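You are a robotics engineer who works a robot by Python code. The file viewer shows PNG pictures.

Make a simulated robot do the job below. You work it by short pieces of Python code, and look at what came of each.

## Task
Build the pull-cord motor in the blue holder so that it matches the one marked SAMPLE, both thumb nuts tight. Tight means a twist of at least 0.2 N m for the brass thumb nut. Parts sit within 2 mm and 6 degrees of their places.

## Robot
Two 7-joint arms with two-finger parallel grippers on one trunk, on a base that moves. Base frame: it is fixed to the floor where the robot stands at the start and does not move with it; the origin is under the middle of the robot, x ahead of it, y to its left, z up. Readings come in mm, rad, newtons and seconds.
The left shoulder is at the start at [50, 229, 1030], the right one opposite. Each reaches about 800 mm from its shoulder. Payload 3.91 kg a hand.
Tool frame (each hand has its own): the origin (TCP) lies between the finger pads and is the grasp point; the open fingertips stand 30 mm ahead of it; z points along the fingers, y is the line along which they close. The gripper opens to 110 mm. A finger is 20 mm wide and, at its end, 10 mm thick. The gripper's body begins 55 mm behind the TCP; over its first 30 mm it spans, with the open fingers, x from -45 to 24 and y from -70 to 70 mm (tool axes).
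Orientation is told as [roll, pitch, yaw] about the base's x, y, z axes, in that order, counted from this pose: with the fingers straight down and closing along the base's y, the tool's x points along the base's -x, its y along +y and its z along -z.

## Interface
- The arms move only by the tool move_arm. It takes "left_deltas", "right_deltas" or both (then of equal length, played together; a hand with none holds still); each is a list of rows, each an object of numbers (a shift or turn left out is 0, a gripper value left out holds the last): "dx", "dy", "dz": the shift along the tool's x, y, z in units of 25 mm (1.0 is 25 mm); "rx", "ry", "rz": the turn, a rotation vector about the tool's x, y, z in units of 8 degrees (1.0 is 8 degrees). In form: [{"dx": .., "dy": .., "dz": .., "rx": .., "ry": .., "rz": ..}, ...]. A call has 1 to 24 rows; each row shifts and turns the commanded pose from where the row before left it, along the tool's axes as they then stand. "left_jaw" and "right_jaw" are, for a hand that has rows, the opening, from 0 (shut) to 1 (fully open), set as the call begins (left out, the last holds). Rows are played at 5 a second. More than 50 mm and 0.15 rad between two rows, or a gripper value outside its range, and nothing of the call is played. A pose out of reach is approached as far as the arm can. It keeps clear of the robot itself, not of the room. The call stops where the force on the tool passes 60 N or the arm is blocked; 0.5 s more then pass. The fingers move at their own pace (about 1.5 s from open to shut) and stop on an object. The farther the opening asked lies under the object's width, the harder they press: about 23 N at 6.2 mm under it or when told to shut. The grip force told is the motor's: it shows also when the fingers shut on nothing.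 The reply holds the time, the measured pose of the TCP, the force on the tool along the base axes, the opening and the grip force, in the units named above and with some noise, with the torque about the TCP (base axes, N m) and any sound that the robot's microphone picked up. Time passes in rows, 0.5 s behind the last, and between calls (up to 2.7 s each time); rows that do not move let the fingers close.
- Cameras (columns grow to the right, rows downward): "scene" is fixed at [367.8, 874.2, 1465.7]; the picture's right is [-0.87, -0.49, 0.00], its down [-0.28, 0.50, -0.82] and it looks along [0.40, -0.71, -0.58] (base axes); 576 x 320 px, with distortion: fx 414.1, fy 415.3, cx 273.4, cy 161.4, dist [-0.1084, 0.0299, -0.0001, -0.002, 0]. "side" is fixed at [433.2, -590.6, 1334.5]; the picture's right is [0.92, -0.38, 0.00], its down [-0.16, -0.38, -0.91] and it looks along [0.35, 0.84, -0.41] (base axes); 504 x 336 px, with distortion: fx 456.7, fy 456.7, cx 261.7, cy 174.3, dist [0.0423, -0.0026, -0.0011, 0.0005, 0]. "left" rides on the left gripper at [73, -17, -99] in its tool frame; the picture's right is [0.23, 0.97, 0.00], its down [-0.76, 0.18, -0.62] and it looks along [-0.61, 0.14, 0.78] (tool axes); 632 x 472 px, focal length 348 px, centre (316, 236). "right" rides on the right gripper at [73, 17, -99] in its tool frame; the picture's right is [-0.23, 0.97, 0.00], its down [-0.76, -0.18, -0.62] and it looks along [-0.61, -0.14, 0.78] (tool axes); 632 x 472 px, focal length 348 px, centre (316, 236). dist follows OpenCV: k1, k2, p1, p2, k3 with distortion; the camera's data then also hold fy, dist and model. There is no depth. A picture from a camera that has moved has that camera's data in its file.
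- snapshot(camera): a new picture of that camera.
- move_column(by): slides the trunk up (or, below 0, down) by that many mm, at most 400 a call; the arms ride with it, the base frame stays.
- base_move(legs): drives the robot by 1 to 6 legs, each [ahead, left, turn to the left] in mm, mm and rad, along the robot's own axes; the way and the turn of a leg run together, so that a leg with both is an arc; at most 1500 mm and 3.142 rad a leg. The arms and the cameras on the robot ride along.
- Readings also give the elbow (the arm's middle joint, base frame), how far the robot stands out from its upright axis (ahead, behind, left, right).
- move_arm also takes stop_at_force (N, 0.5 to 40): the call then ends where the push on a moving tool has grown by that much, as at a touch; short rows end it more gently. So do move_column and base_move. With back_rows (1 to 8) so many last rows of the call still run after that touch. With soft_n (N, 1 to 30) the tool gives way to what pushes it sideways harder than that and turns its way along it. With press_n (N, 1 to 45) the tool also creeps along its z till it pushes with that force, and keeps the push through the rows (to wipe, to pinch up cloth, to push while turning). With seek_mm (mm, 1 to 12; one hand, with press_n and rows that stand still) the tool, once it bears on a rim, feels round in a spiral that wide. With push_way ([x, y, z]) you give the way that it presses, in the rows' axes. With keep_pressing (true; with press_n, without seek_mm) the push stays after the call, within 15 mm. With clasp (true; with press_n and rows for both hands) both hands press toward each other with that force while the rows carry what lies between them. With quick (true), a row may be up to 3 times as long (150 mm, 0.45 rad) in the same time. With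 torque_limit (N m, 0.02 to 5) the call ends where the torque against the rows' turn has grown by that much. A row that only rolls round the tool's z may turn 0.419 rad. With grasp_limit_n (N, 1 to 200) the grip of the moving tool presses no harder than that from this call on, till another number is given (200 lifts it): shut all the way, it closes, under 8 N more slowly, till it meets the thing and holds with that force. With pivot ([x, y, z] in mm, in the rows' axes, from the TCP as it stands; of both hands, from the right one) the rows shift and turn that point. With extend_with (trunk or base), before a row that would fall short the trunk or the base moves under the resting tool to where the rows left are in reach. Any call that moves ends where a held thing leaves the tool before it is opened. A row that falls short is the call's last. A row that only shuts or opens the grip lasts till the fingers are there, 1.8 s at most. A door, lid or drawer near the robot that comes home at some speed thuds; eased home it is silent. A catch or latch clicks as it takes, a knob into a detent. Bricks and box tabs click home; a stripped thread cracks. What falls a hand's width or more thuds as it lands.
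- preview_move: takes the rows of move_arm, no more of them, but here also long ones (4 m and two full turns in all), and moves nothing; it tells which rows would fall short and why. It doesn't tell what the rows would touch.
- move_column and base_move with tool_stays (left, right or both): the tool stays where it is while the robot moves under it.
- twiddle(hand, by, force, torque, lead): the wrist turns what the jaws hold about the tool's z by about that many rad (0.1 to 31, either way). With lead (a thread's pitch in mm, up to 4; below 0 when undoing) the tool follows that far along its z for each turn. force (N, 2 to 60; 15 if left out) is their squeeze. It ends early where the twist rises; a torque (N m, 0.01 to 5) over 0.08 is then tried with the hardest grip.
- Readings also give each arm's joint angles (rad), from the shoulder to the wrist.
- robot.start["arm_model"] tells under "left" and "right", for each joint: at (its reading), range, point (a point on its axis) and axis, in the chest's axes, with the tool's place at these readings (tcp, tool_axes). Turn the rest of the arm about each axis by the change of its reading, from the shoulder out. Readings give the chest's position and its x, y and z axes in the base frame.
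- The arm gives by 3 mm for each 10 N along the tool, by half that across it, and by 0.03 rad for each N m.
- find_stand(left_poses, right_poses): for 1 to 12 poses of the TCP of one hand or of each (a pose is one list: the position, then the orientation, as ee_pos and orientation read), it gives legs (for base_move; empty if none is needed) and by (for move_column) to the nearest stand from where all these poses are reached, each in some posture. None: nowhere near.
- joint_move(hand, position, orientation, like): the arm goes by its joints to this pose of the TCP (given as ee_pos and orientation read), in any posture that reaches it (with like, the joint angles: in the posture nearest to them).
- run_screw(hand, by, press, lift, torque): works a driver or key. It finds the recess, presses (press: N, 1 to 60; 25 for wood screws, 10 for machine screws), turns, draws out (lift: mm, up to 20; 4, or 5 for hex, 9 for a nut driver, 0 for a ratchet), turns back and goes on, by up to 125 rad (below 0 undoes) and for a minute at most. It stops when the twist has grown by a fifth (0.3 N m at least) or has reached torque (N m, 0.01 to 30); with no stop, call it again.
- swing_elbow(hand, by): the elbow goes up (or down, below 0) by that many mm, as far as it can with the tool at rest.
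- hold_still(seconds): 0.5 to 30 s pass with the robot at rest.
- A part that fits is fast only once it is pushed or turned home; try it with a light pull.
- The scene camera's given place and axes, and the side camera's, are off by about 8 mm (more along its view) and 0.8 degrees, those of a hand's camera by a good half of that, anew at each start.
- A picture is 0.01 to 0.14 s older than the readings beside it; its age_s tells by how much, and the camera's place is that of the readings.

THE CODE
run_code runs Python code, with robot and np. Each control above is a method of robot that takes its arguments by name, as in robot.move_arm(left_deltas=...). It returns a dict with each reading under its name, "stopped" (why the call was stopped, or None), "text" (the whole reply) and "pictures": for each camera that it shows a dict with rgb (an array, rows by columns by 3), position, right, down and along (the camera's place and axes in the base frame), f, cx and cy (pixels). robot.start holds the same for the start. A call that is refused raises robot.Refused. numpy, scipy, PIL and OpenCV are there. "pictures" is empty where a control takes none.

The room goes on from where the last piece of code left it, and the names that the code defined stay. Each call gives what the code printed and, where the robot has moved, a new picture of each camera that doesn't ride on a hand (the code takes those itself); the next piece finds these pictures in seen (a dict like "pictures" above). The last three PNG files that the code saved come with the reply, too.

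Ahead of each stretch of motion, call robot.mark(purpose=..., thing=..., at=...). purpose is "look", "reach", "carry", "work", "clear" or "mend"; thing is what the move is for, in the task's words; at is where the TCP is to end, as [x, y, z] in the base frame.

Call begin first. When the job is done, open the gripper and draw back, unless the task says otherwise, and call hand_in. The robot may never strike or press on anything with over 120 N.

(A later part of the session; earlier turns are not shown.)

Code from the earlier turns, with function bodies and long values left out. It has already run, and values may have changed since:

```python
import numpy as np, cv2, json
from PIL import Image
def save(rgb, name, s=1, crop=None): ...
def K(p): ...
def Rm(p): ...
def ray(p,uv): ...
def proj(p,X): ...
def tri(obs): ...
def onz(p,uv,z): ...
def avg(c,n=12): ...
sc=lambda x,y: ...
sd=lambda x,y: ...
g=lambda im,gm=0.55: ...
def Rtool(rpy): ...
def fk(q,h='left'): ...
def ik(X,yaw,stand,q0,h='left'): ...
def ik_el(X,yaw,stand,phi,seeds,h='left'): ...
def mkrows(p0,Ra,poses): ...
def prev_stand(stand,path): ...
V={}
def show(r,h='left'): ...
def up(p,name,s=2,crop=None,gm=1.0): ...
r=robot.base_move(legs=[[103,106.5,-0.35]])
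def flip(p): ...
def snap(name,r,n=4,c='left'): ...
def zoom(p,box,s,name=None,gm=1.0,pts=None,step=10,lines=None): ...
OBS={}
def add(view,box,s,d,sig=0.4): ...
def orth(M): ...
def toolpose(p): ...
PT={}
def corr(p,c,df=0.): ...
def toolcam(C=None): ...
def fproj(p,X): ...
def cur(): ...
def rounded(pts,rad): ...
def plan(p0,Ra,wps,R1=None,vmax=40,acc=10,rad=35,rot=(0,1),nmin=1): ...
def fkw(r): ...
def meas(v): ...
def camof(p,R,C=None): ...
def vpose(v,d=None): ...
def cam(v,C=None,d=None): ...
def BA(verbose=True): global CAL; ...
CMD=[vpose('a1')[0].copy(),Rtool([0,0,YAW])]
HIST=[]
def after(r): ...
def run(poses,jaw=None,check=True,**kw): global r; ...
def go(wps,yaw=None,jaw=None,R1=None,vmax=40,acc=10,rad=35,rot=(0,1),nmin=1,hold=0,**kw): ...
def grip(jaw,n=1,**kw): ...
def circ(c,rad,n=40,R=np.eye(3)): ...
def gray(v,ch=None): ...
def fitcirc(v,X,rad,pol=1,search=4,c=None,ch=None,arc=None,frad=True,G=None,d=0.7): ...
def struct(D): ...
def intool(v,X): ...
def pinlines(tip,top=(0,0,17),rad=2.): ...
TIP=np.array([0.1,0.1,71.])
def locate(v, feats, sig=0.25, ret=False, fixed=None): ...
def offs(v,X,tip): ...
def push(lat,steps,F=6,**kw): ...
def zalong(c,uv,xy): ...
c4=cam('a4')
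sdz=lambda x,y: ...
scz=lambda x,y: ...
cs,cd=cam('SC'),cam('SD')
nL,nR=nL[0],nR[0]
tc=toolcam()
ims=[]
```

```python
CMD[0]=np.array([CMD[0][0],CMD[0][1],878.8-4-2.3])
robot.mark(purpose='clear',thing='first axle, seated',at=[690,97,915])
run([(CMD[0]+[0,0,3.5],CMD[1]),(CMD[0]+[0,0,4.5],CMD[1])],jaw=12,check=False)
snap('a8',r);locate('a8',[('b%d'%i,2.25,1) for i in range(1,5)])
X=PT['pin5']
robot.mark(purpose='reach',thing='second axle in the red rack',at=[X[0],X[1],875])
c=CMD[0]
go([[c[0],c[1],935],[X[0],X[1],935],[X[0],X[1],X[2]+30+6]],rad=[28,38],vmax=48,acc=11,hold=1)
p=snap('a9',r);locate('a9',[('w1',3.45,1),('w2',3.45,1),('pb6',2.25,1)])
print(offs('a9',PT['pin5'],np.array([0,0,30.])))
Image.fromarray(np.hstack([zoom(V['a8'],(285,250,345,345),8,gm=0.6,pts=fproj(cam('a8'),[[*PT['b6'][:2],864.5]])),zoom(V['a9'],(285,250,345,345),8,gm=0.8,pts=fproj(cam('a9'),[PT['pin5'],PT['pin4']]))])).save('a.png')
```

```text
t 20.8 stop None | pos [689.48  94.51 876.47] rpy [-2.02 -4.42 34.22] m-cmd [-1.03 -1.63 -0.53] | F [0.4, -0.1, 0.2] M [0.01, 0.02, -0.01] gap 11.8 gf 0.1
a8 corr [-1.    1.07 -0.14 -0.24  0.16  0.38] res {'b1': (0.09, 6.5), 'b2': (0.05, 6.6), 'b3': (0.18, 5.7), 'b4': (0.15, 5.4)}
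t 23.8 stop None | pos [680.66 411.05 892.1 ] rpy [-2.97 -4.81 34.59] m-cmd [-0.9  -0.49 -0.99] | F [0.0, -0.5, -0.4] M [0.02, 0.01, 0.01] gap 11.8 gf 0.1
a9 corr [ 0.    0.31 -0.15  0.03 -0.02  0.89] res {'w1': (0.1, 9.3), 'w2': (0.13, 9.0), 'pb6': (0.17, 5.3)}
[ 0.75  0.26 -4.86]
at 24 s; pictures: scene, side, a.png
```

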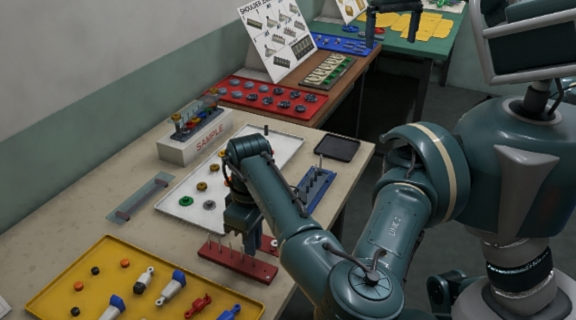

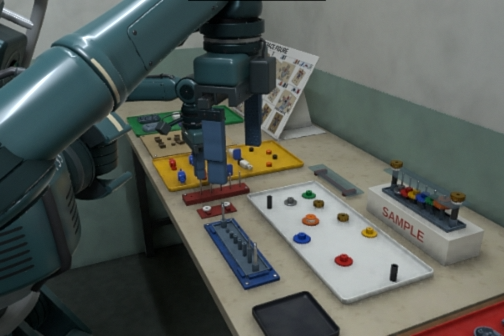

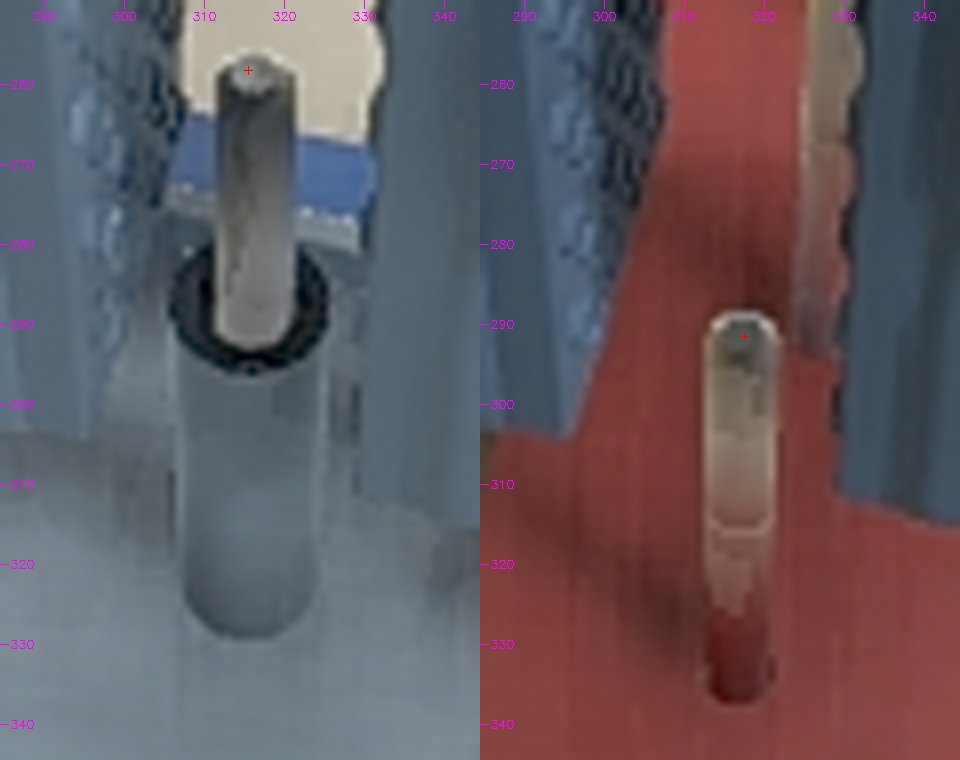

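```python
add('a9',(285,250),8,dict(pin5=(742-480,334)),0.4)
def take_pin(hv,X,name,depth=15):
    global TIP
    d=offs(hv,X,np.array([0,0,30.-depth]))
    go([CMD[0]+d],acc=6)
    grip(0)
    snap(name,r)
def carry_pin(B,name,off,tipz):
    c=CMD[0].copy();t=np.array([B[0],B[1],B[2]+tipz+5])-off
    go([[c[0],c[1],956],[t[0],t[1],956],t],rad=[58,min(45,956-t[2]-6)],vmax=48,acc=11,hold=1)
    snap(name,r)
take_pin('a9',PT['pin5'],'p2g')
locate('p2g',[('w1',3.45,1),('w2',3.45,1),('pb6',2.25,1)])
print('pin top in tool',intool('p2g',PT['pin5']))
TIP=np.array([0.1,0.1,intool('p2g',PT['pin5'])[2]+52.4])
robot.mark(purpose='carry',thing='second axle to its boss',at=[689.4,123,880])
carry_pin(PT['b5'],'p2h',np.array([-1.3,0.5,1.4]),TIP[2])
locate('p2h',[('b%d'%i,2.25,1) for i in range(1,5)])
print(offs('p2h',PT['b5'],TIP))
tc=toolcam()
Image.fromarray(np.hstack([zoom(V['p2g'],(295,280,340,345),14,gm=0.7,lines=[fproj(tc,circ([0,0,57],2))]),zoom(V['p2h'],(295,280,340,345),14,gm=0.8,lines=[fproj(tc,circ(TIP,2)),fproj(cam('p2h'),circ(PT['b5'],4))])])).save('a.png')
```

```text
t 25.0 stop None | pos [681.89 409.97 871.12] rpy [-3.14 -5.06 34.47] m-cmd [-0.49 -1.78 -2.12] | F [0.5, -0.3, 0.3] M [0.05, -0.03, 0.03] gap 11.8 gf 0.2
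t 25.6 stop None | pos [681.85 410.22 871.14] rpy [-1.74 -5.22 34.59] m-cmd [-0.53 -1.53 -2.1 ] | F [0.5, 0.1, -0.8] M [0.04, -0.01, -0.05] gap 2.7 gf 22.7
p2g corr [ 0.12  0.85  0.43 -0.16 -0.11  0.7 ] res {'w1': (0.04, 9.4), 'w2': (0.17, 9.2), 'pb6': (0.18, 5.4)}
pin top in tool [ 0.47  0.51 14.47]
t 28.6 stop None | pos [690.27 121.46 908.6 ] rpy [-4.2  -5.09 35.72] m-cmd [-0.3  -1.12  0.67] | F [0.1, 0.2, 0.1] M [0.03, 0.01, -0.04] gap 2.7 gf 23.8
p2h corr [-0.66  0.54  0.49  0.46  0.29  0.46] res {'b1': (0.12, 6.2), 'b2': (0.06, 5.6), 'b3': (0.3, 5.3), 'b4': (0.5, 4.3)}
[-0.56  1.23 -4.76]
at 29 s; pictures: scene, side, a.png
```

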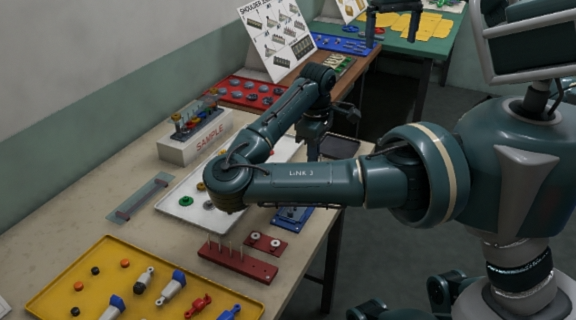

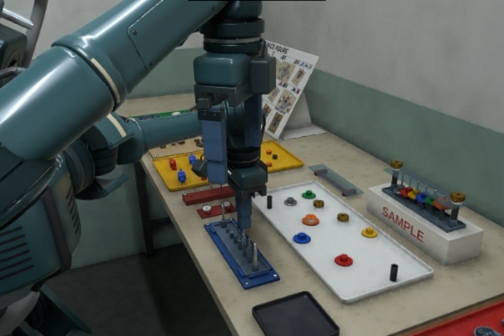

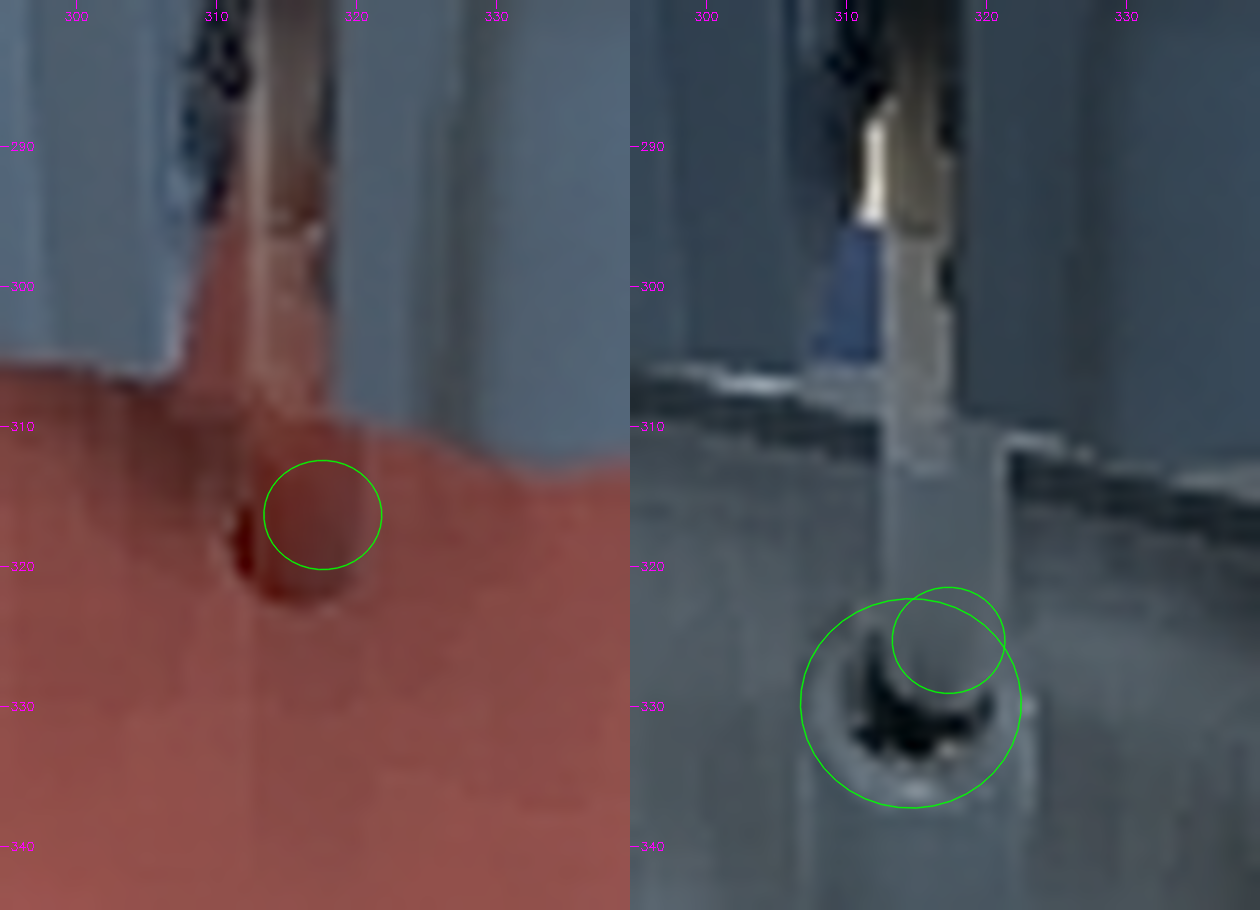

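```python
def steps_for(L,first=(0.5,1.5,1.5,1.5,1.5),last=(2.2,1.4,1.0,1.0),vm=5):
    mid=L-sum(first)-sum(last)
    if mid<=0:
        n=int(np.ceil((L-first[0])/1.4));return [first[0]]+[(L-first[0])/n]*n
    n=int(np.ceil(mid/(vm*0.8)));w=np.minimum(np.minimum(2.5+1.2*np.arange(n),2.5+1.2*np.arange(n)[::-1]),vm)
    return list(first)+list(w/w.sum()*mid)+list(last)
def resync(r,z0cmd,z0meas):
    # after a force stop the commanded pose is where the tool got
    if r['stopped']:
        CMD[0][2]=z0cmd+(HIST[-1][2][2]+HIST[-1][4][2])/2-z0meas
def insert(hv,lat,zend,name,F=5,over=1.2,**kw):
    z0=vpose(hv)[0][2];zc=CMD[0][2]
    push(lat,steps_for(z0-zend+over,**kw),F=F);resync(r,zc,z0);snap(name,r)
robot.mark(purpose='work',thing='second axle into its boss',at=[689.4,123,879])
insert('p2h',[0.2,1.1],879.0,'p2i')
locate('p2i',[('b%d'%i,2.25,1) for i in range(1,4)]);print(vpose('p2i')[0],intool('p2i',PT['b5']))
zoom(V['p2i'],(240,240,400,350),7,'a.png',gm=0.7);
```

```text
t 32.3 stop stopped in row 14 (left hand): the force on the tool changed by as much as was asked; the commanded pose now lies on the row's line, as far along as the tool got | pos [689.86 122.63 878.29] rpy [-3.39 -5.41 34.95] m-cmd [-0.91 -1.05  1.65] | F [0.6, 0.0, 1.0] M [0.02, 0.02, 0.01] gap 2.7 gf 22.7
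   >> stopped in row 14 (left hand): the force on the tool changed by as much as was asked; the commanded pose now lies on the row's line, as far along as the tool got
p2i corr [-0.19  0.53  0.02  0.13  0.02 -0.08] res {'b1': (0.03, 6.2), 'b2': (0.18, 5.7), 'b3': (0.19, 5.3)}
[689.68 123.16 878.31] [ 0.63  0.07 40.85]
at 32 s; pictures: scene, side, a.png
```

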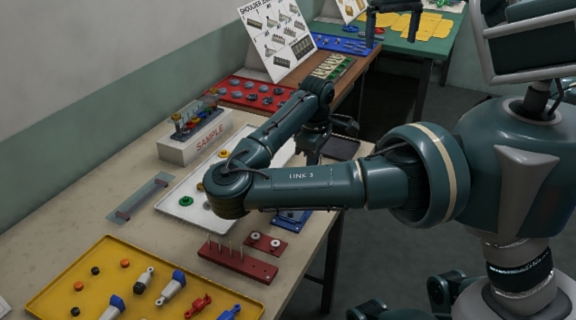

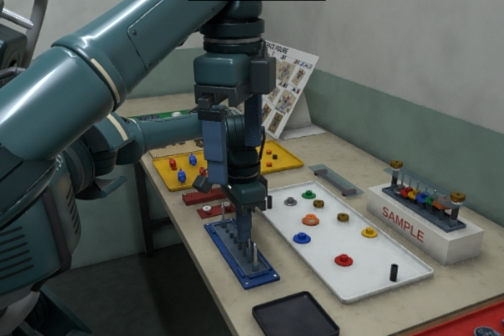

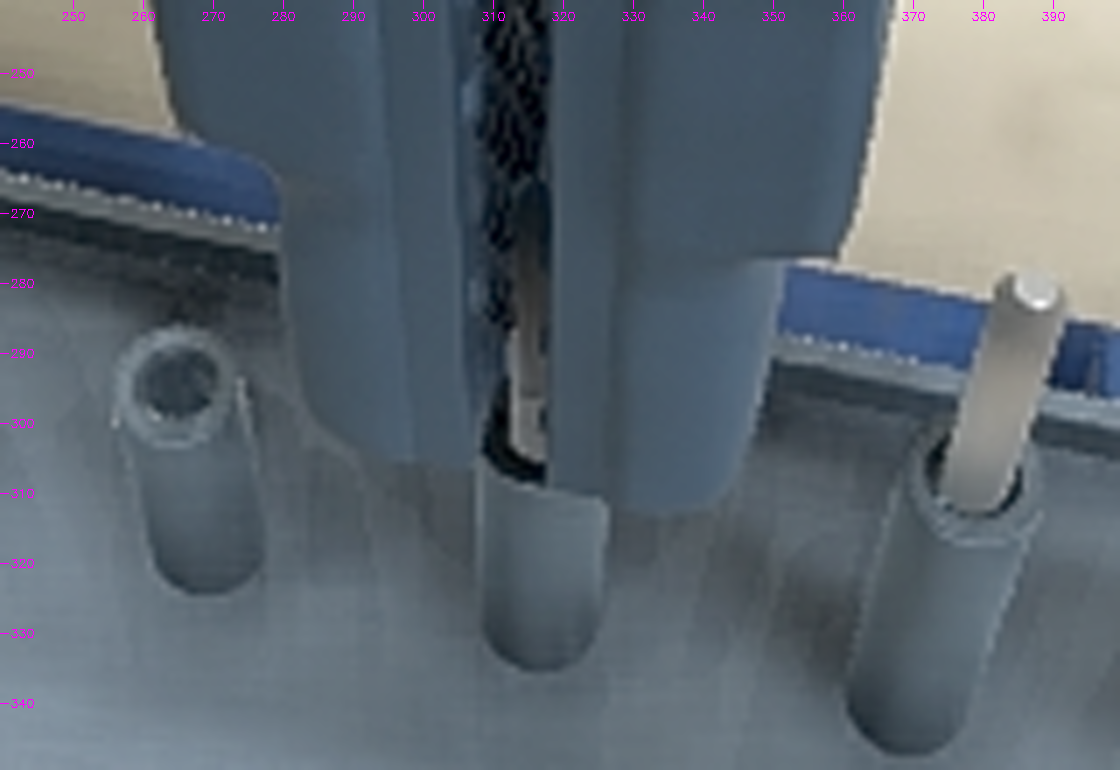

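```python
def leave_and(wps,jaw,n0=1,**kw):
    yaw=kw.pop('yaw',None);R1=Rtool([0,0,yaw]) if yaw is not None else None
    hold=kw.pop('hold',1)
    poses=plan(CMD[0],CMD[1],wps,R1,kw.pop('vmax',48),kw.pop('acc',11),kw.pop('rad',35),kw.pop('rot',(0,1)))
    return run([(CMD[0],CMD[1])]*n0+poses+[poses[-1]]*hold,jaw,**kw)
def next_pin(k,name,off=np.array([-0.7,-0.6,-1.2])):
    X=PT[k];robot.mark(purpose='clear',thing='axle, seated',at=[float(CMD[0][0]),float(CMD[0][1]),920]);grip(12)
    robot.mark(purpose='reach',thing='next axle in the red rack',at=[X[0],X[1],872])
    c=CMD[0].copy();t=X+[0,0,36]-off
    go([[c[0],c[1],932],[t[0],t[1],932],t],rad=[30,34],vmax=48,acc=11,hold=1)
    snap(name,r)
    zoom(V[name],(270,240,370,420),6,'a.png',gm=0.8,pts=fproj(cam(name),[PT[q] for q in PT if q[0]=='p']))
next_pin('pin4','p3a')
save(V['p3a']['rgb'],'b.png',1)
```

```text
t 33.2 stop None | pos [689.86 122.58 878.29] rpy [-3.39 -5.39 34.86] m-cmd [-0.91 -1.1   1.16] | F [-0.1, 0.0, 0.9] M [0.01, 0.01, -0.01] gap 11.7 gf 0.1
t 36.1 stop None | pos [707.78 412.15 893.79] rpy [-3.39 -4.1  35.22] m-cmd [-0.7  -0.64 -0.3 ] | F [0.6, 0.3, -0.2] M [0.0, -0.01, -0.01] gap 11.7 gf 0.1
at 36 s; pictures: scene, side, a.png, b.png
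```

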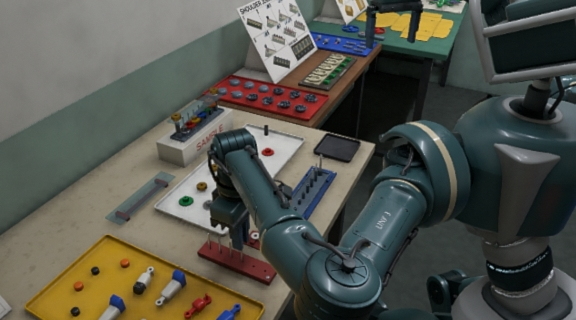

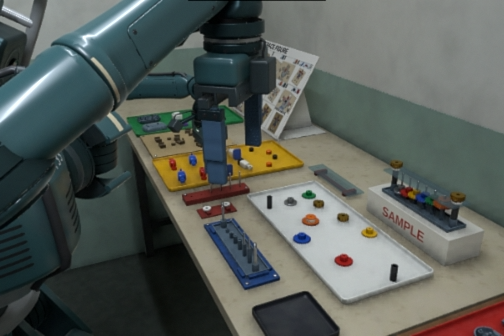

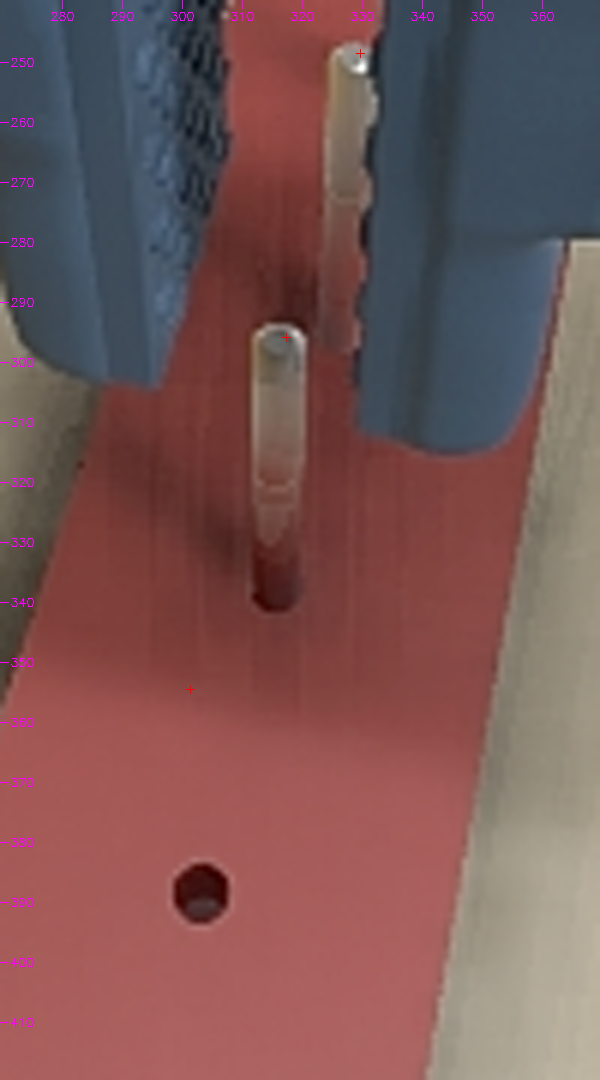

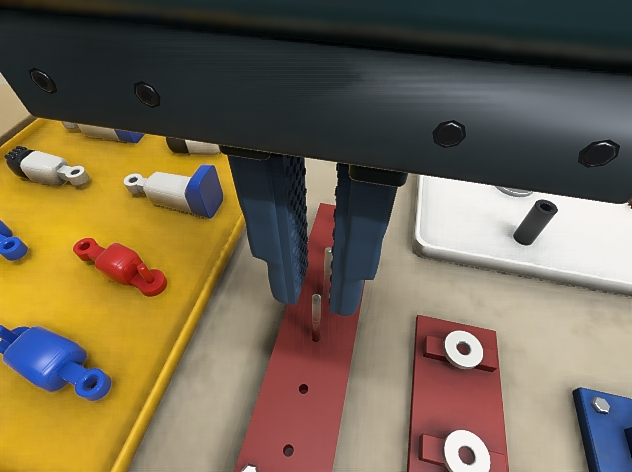

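```python
ZP=857.2
def pin_from(v,XY,box=(270,240),s=6):
    return onz(cam(v),(box[0]+(XY[0]+.5)/s-.5,box[1]+(XY[1]+.5)/s-.5),ZP)
print(PT['pin6'],PT['pin5'],PT['pin4'],PT['pb6'])
locate('p3a',[('w1',3.45,1),('pb6',2.25,1)])
X=pin_from('p3a',(277,340));print(X,intool('p3a',X))
def pin_cycle(hv,X,B,tag,feats,off=np.array([-1.0,-0.5,1.2])):
    global TIP
    take_pin(hv,X,tag+'g')
    tp=intool(tag+'g',X);print('pin top in tool',tp)
    TIP=np.array([0.5,0.1,tp[2]+52.4])
    robot.mark(purpose='carry',thing='axle to its boss',at=[PT[B][0],PT[B][1],879])
    carry_pin(PT[B],tag+'h',off,TIP[2])
    locate(tag+'h',feats)
    print('offs',offs(tag+'h',PT[B],TIP))
    tc=toolcam()
    Image.fromarray(np.hstack([zoom(V[tag+'g'],(295,280,340,345),14,gm=0.7,lines=[fproj(tc,circ([0.5,0.1,57],2))]),zoom(V[tag+'h'],(295,280,340,345),14,gm=0.8,lines=[fproj(tc,circ(TIP,2)),fproj(cam(tag+'h'),circ(PT[B],4))])])).save('a.png')
pin_cycle('p3a',X,'b4','p3',[('b%d'%i,2.25,1) for i in range(1,4)])
```

```text
[655.79 410.79 857.21] [681.56 411.54 857.1 ] [707.78 412.19 856.89] [654.94 410.67 814.72]
p3a corr [ 0.16 -0.14  0.28 -0.24 -0.15  0.75] res {'w1': (0.17, 8.7), 'pb6': (0.11, 5.0)}
[707.5  412.59 857.2 ] [ 0.56  0.73 36.87]
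t 37.2 stop None | pos [707.92 412.31 871.43] rpy [-1.42 -5.03 34.67] m-cmd [-0.06 -1.12 -0.79] | F [0.6, -0.4, -1.1] M [0.01, 0.02, -0.01] gap 11.7 gf 0.1
t 37.8 stop None | pos [707.83 412.31 871.48] rpy [-1.4  -5.1  34.63] m-cmd [-0.15 -1.12 -0.74] | F [0.6, 0.1, 0.7] M [-0.04, 0.01, 0.06] gap 2.8 gf 23.0
pin top in tool [ 0.39  0.31 14.28]
t 40.7 stop None | pos [688.34 147.38 903.34] rpy [-1.94 -5.23 34.93] m-cmd [-1.24 -0.79  0.35] | F [0.1, 0.4, -0.1] M [0.0, 0.02, 0.0] gap 2.8 gf 22.9
p3h corr [ 0.05  0.97 -0.02  0.04 -0.01  0.07] res {'b1': (0.18, 5.6), 'b2': (0.11, 5.0), 'b3': (0.15, 5.0)}
offs [ 0.34 -0.65 -4.13]
at 41 s; pictures: scene, side, a.png
```

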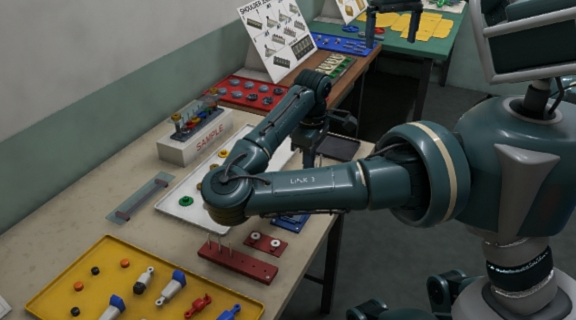

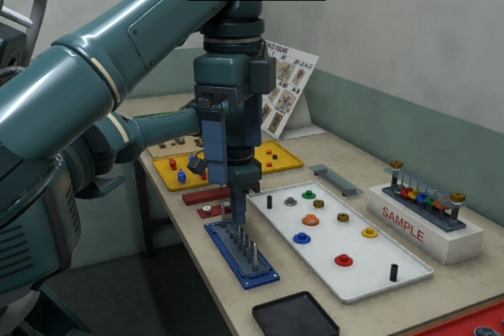

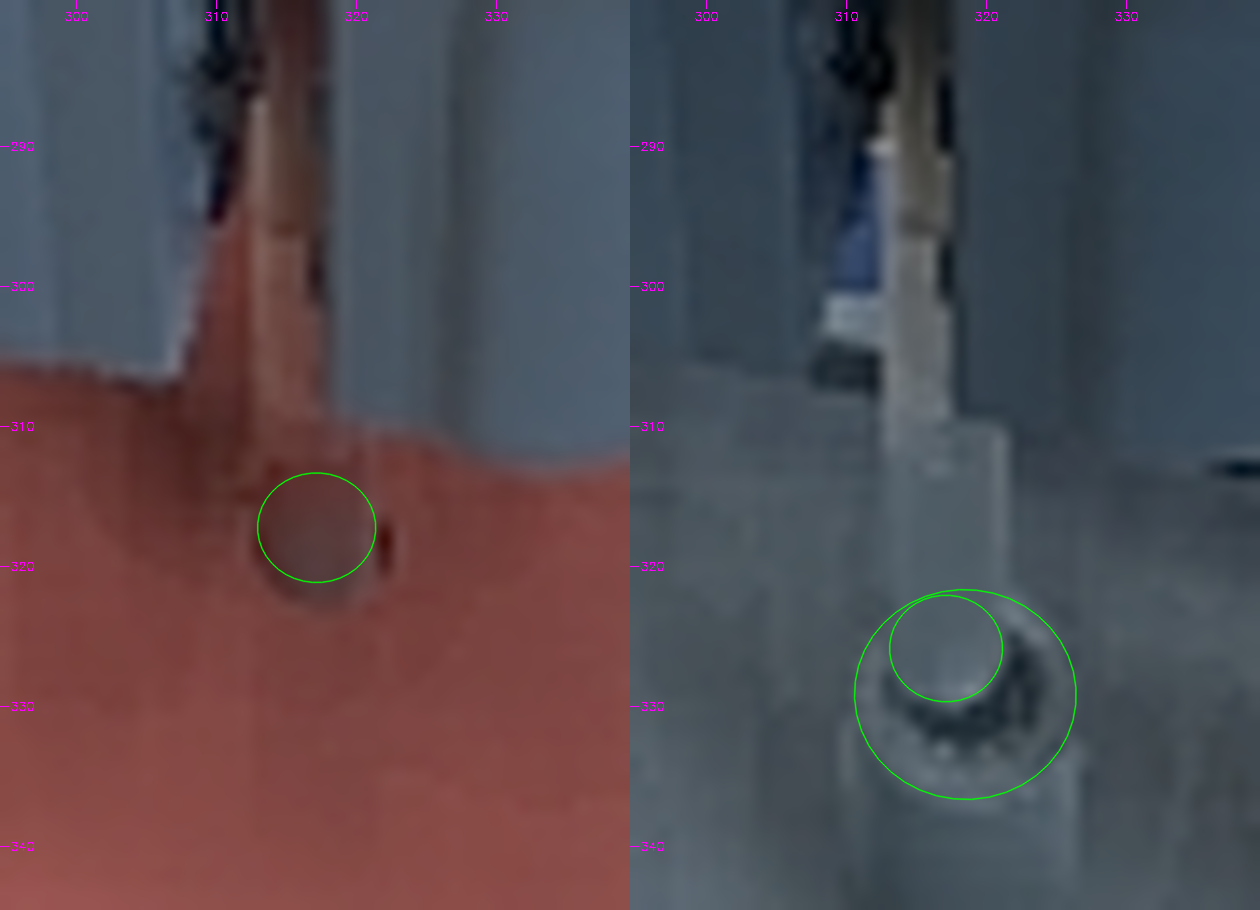

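```python
def pin_finish(tag,B,lat,nxt=None,nname=None):
    zend=864.3+TIP[2]-52.4
    robot.mark(purpose='work',thing='axle into its boss',at=[PT[B][0],PT[B][1],zend])
    insert(tag+'h',lat,zend,tag+'i')
    z=vpose(tag+'i')[0][2];print('z',z,'expected',zend)
    zoom(V[tag+'i'],(240,240,400,350),5,'c.png',gm=0.7)
    if abs(z-zend)<1.5 and nxt: next_pin(nxt,nname)
pin_finish('p3','b4',[0.35,-0.55],'pin3','p4a')
```

```text
t 43.7 stop None | pos [688.39 147.03 878.14] rpy [-2.65 -5.65 35.59] m-cmd [-1.54 -0.58  1.09] | F [0.2, 0.1, 3.0] M [0.02, 0.0, 0.0] gap 2.8 gf 23.3
z 878.13885743774 expected 878.5821823680029
t 44.3 stop None | pos [688.95 147.09 877.93] rpy [-1.32 -6.16 32.72] m-cmd [-0.98 -0.53  0.89] | F [0.4, 0.3, -0.2] M [0.04, 0.01, 0.03] gap 11.8 gf 0.0
t 47.1 stop None | pos [734.03 413.03 894.03] rpy [-1.15 -6.11 33.1 ] m-cmd [-0.68 -0.68  0.3 ] | F [0.6, 0.3, 0.0] M [0.02, 0.02, 0.0] gap 11.8 gf 0.1
at 47 s; pictures: scene, side, c.png, a.png
```

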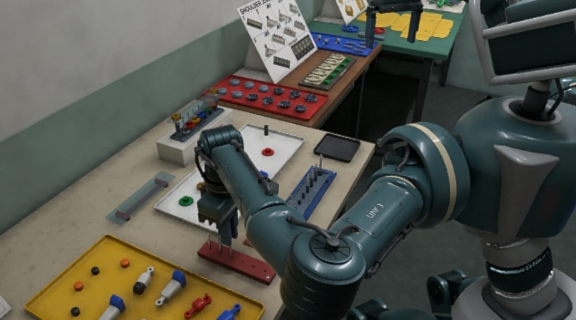

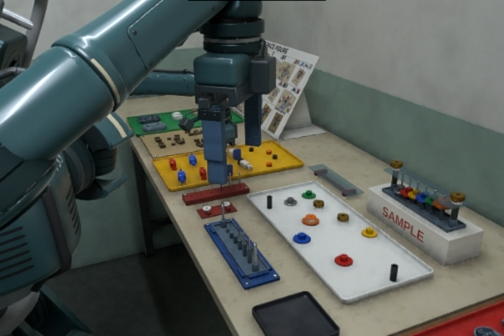

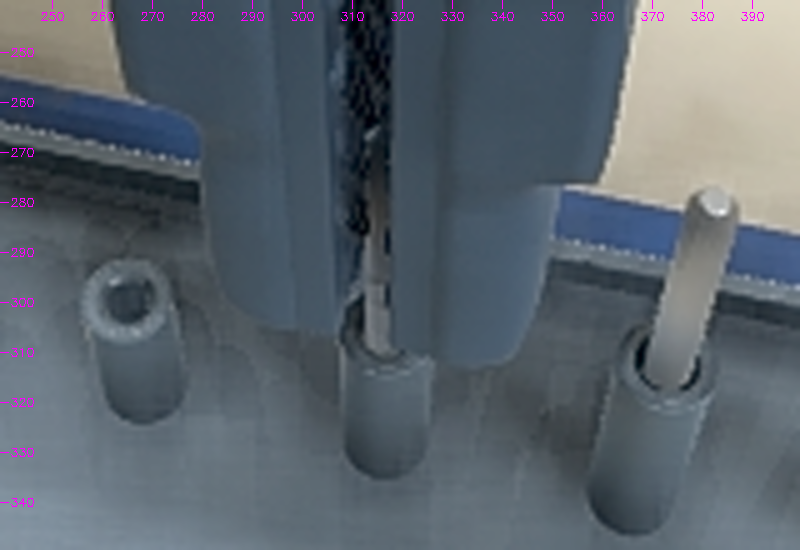

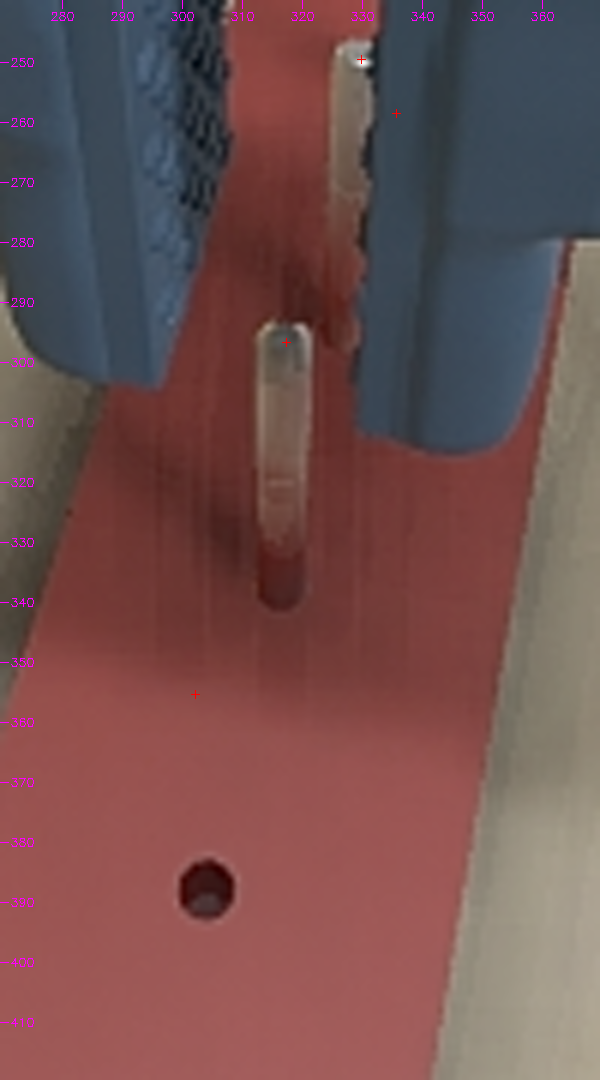

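```python
X=pin_from('p4a',(283,337));print(X,intool('p4a',X))
pin_cycle('p4a',X,'b3','p4',[('b1',2.25,1),('b2',2.25,1),('hsFL',3.2,-1),('hsNL',3.2,-1)],off=np.array([-1.0,0.0,1.2]))
```

```text
[734.   413.35 857.2 ] [ 0.25  0.36 36.83]
t 48.3 stop None | pos [734.02 412.92 871.61] rpy [-1.97 -7.35 32.71] m-cmd [-0.57 -1.12 -0.29] | F [-0.1, -0.3, 0.3] M [-0.02, 0.01, 0.01] gap 11.8 gf 0.0
t 48.8 stop None | pos [734.02 413.05 871.62] rpy [-1.75 -7.42 32.76] m-cmd [-0.56 -1.   -0.28] | F [-0.7, -0.4, -0.9] M [0.01, 0.02, 0.0] gap 2.7 gf 22.7
pin top in tool [ 0.12  0.33 14.42]
t 51.5 stop None | pos [687.3  171.84 898.67] rpy [-1.75 -6.14 32.66] m-cmd [-1.48 -0.94  0.51] | F [0.1, -0.1, -0.1] M [0.04, -0.02, -0.01] gap 2.5 gf 23.3
p4h corr [ 0.01  1.61 -0.38  0.17 -0.07 -0.1 ] res {'b1': (0.14, 4.8), 'b2': (0.04, 4.4), 'hsFL': (0.97, 2.5), 'hsNL': (1.24, 4.8)}
offs [ 0.55 -0.65 -3.93]
at 52 s; pictures: scene, side, a.png
```

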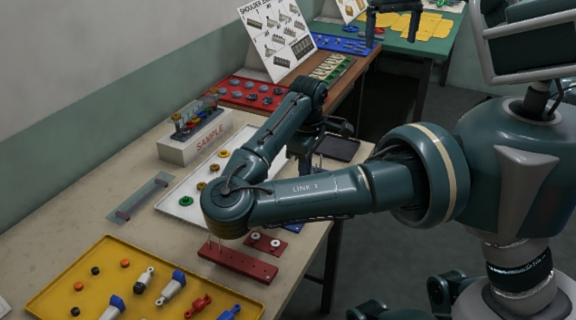

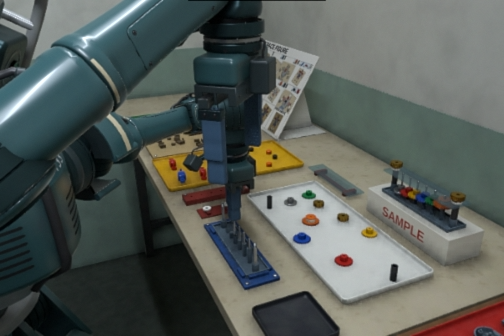

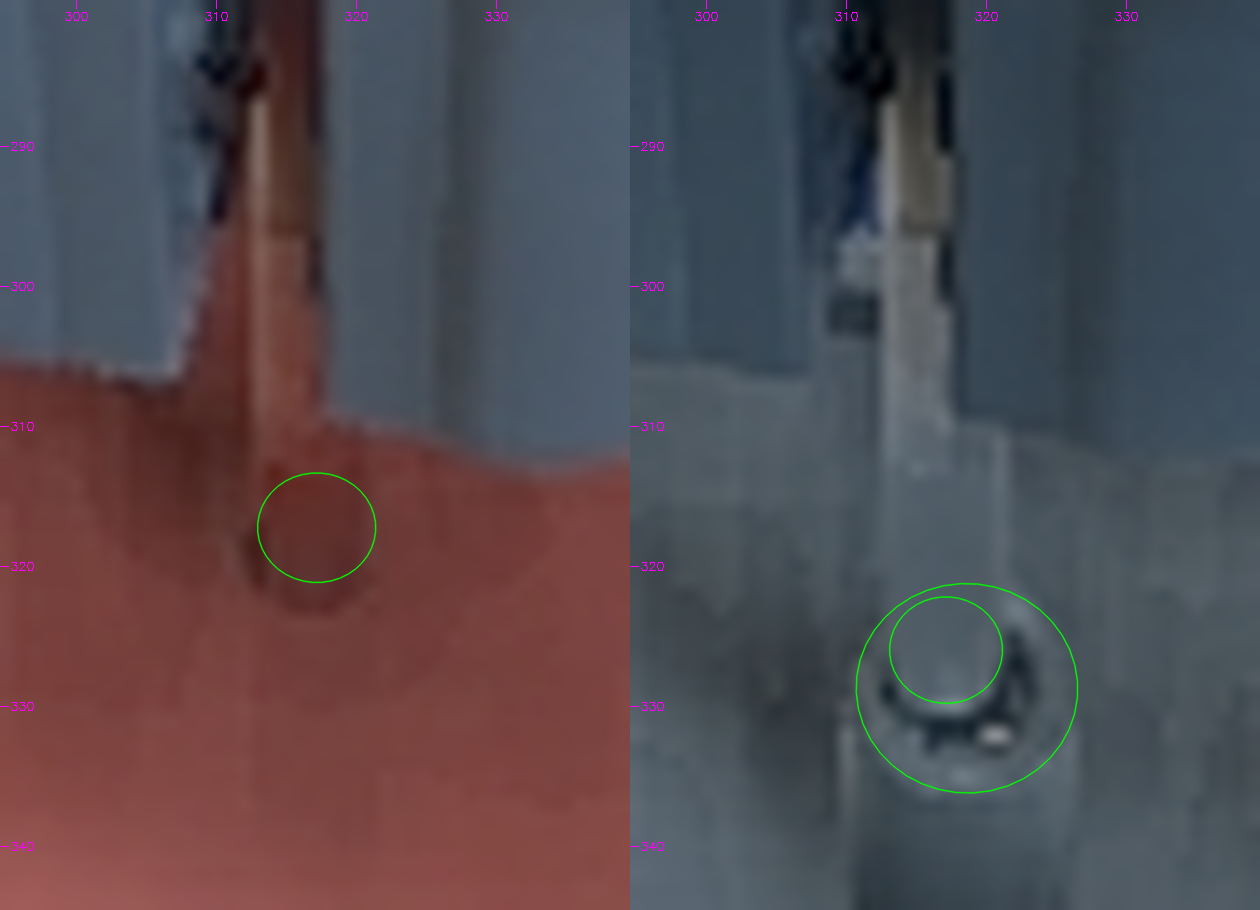

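```python
pin_finish('p4','b3',[0.95,-0.5],'pin2','p5a')
```

```text
t 54.7 stop stopped in row 12 (left hand): the force on the tool changed by as much as was asked; the commanded pose now lies on the row's line, as far along as the tool got | pos [688.9  171.48 878.9 ] rpy [-0.71 -6.3  33.18] m-cmd [-0.82 -0.8   1.52] | F [-0.4, 1.5, 0.6] M [0.04, 0.02, 0.01] gap 2.5 gf 23.2
   >> stopped in row 12 (left hand): the force on the tool changed by as much as was asked; the commanded pose now lies on the row's line, as far along as the tool got
z 878.9026241537424 expected 878.7165431219265
t 55.3 stop None | pos [689.11 171.03 879.01] rpy [-0.8  -6.41 33.29] m-cmd [-0.61 -1.25  0.24] | F [-0.3, 0.0, -0.6] M [-0.01, -0.01, 0.0] gap 11.6 gf 0.0
t 58.1 stop None | pos [759.88 414.54 893.07] rpy [-3.16 -4.39 33.53] m-cmd [-0.91  0.11 -0.57] | F [-0.3, 0.0, -1.0] M [0.01, 0.02, 0.0] gap 11.6 gf 0.0
at 58 s; pictures: scene, side, c.png, a.png
```

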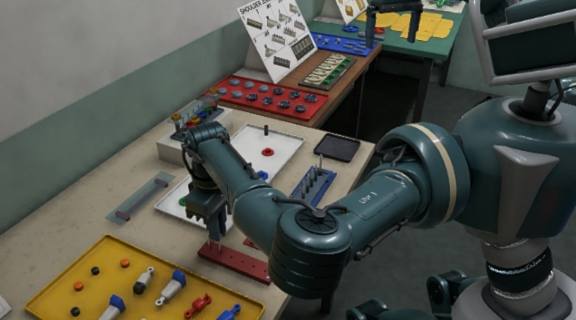

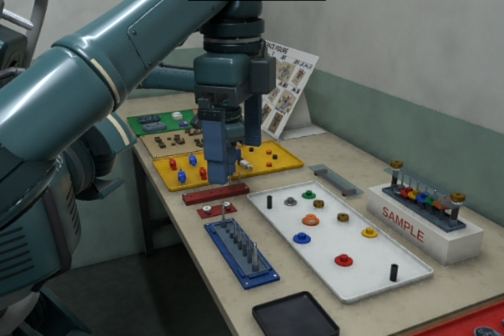

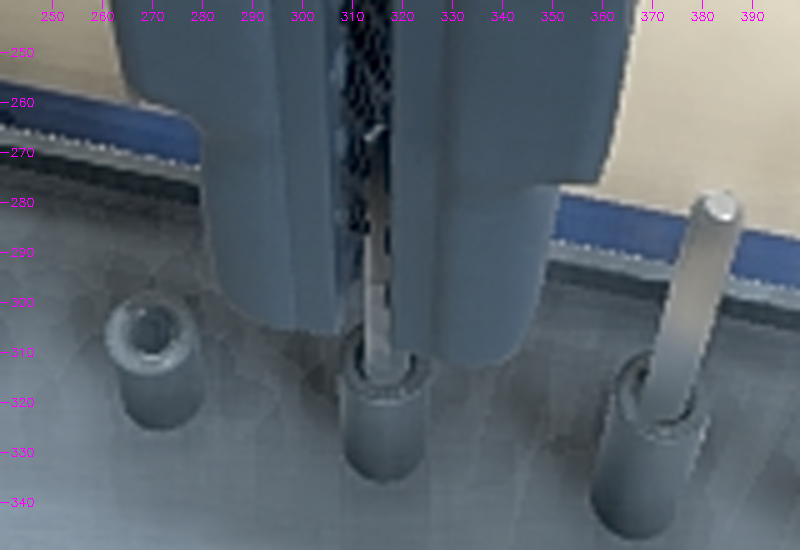

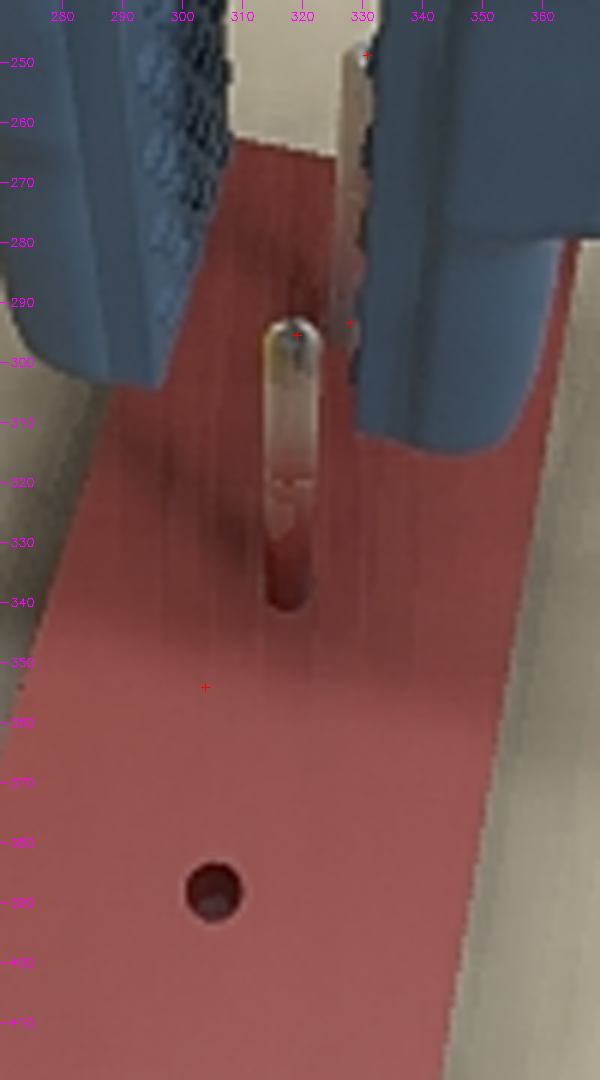

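```python
X=pin_from('p5a',(292,335));print(X,intool('p5a',X))
for k in ('hsFL','hsNL'): OBS.pop(('p4h',k),None)
pin_cycle('p5a',X,'b2','p5',[('b1',2.25,1)],off=np.array([-1.5,0.2,1.0]))
zoom(V['p5h'],(170,260,470,400),4,'b.png',gm=0.8,pts=fproj(cam('p5h'),[PT[k] for k in PT]));
```

```text
[759.58 414.07 857.2 ] [ 0.47 -0.34 35.87]
t 59.4 stop None | pos [760.22 412.43 872.74] rpy [-3.27 -5.37 33.52] m-cmd [-0.2  -1.58 -0.03] | F [0.5, -1.2, -0.2] M [-0.03, -0.01, 0.03] gap 11.6 gf 0.1
t 59.9 stop None | pos [760.21 412.69 872.59] rpy [-1.67 -5.28 33.59] m-cmd [-0.21 -1.32 -0.17] | F [0.3, -0.2, 0.2] M [0.03, 0.02, 0.01] gap 2.8 gf 23.5
pin top in tool [ 0.66  1.43 15.39]
t 62.6 stop None | pos [687.17 193.01 894.37] rpy [-3.26 -3.94 33.95] m-cmd [-1.38 -2.64 -0.01] | F [-0.2, 0.0, 0.5] M [-0.02, -0.02, 0.0] gap 2.8 gf 22.9
p5h corr [-0.04  2.61  0.06  0.16  0.02  0.  ] res {'b1': (0.05, 4.4)}
offs [ 0.15  0.35 -4.05]
at 63 s; pictures: scene, side, a.png, b.png
```

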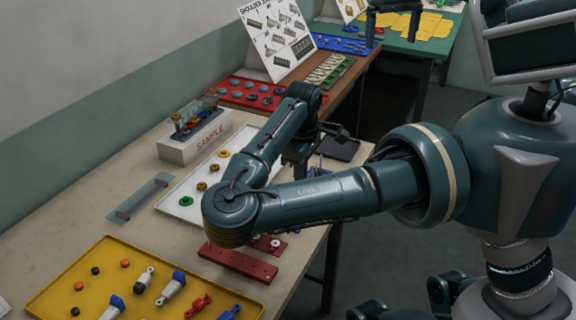

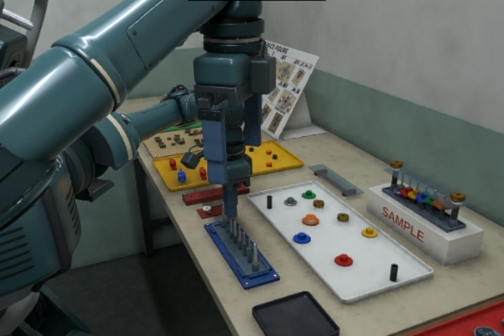

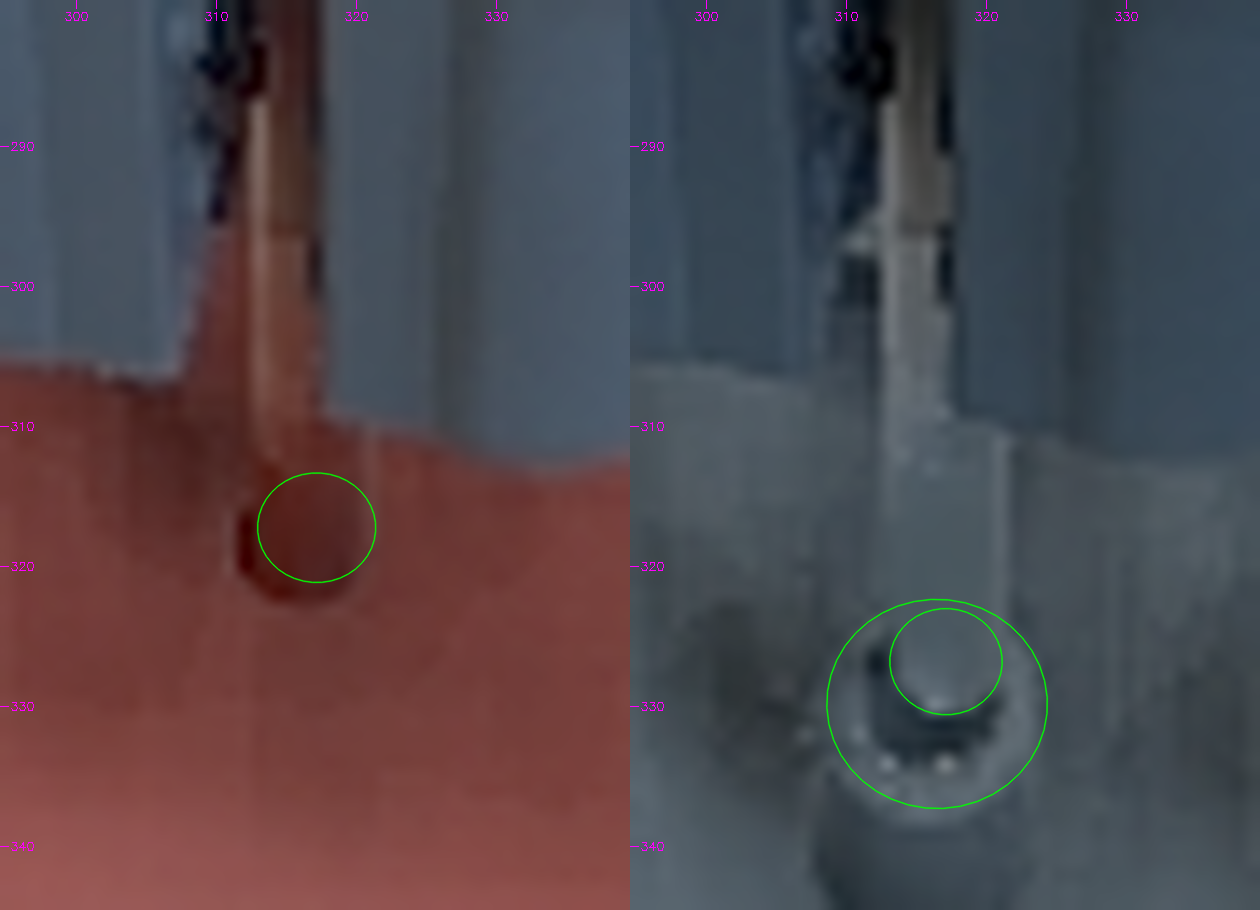

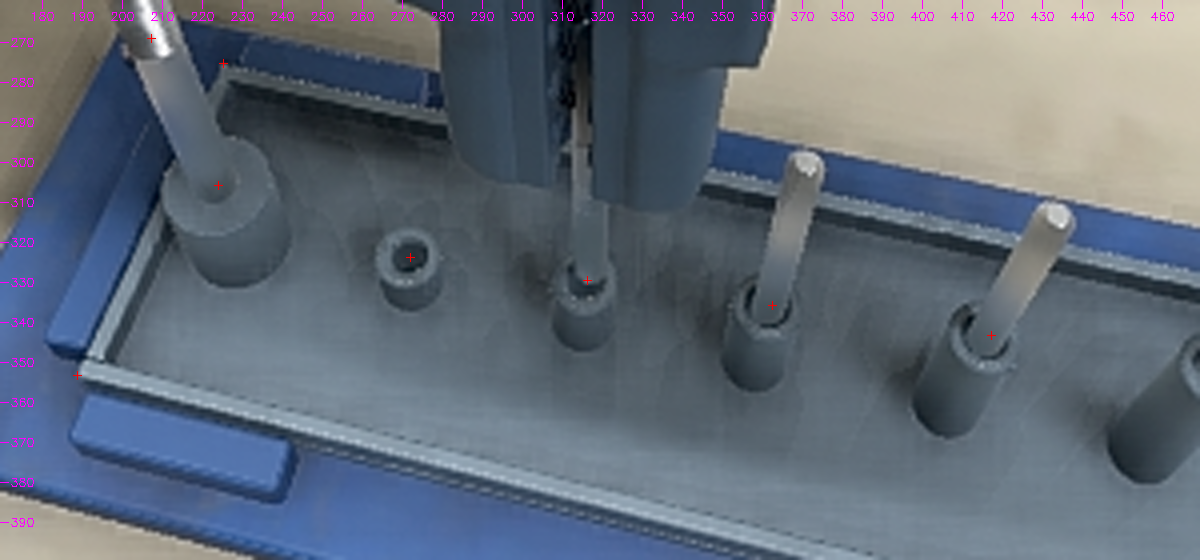

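```python
PSIG=np.r_[[.9]*3,[.0012]*3]
pin_finish('p5','b2',[-0.3,0.45],'pin1','p6a')
```

```text
t 64.9 stop None | pos [686.88 196.02 879.84] rpy [-2.78 -4.54 34.13] m-cmd [-1.37 -0.08  1.4 ] | F [-0.7, -0.6, -0.2] M [0.0, 0.03, 0.0] gap 2.8 gf 22.8
z 879.8368703623728 expected 879.6874463065699
t 65.5 stop None | pos [686.56 195.17 878.9 ] rpy [-3.19 -4.17 33.32] m-cmd [-1.69 -0.93  0.47] | F [1.0, -0.7, -0.5] M [0.02, -0.02, -0.02] gap 11.9 gf 0.1
t 68.1 stop None | pos [784.68 414.64 894.49] rpy [-3.64 -4.77 32.87] m-cmd [-1.27 -0.67  0.34] | F [0.0, -0.3, 0.8] M [0.0, 0.01, -0.03] gap 11.9 gf 0.1
at 68 s; pictures: scene, side, c.png, a.png
```

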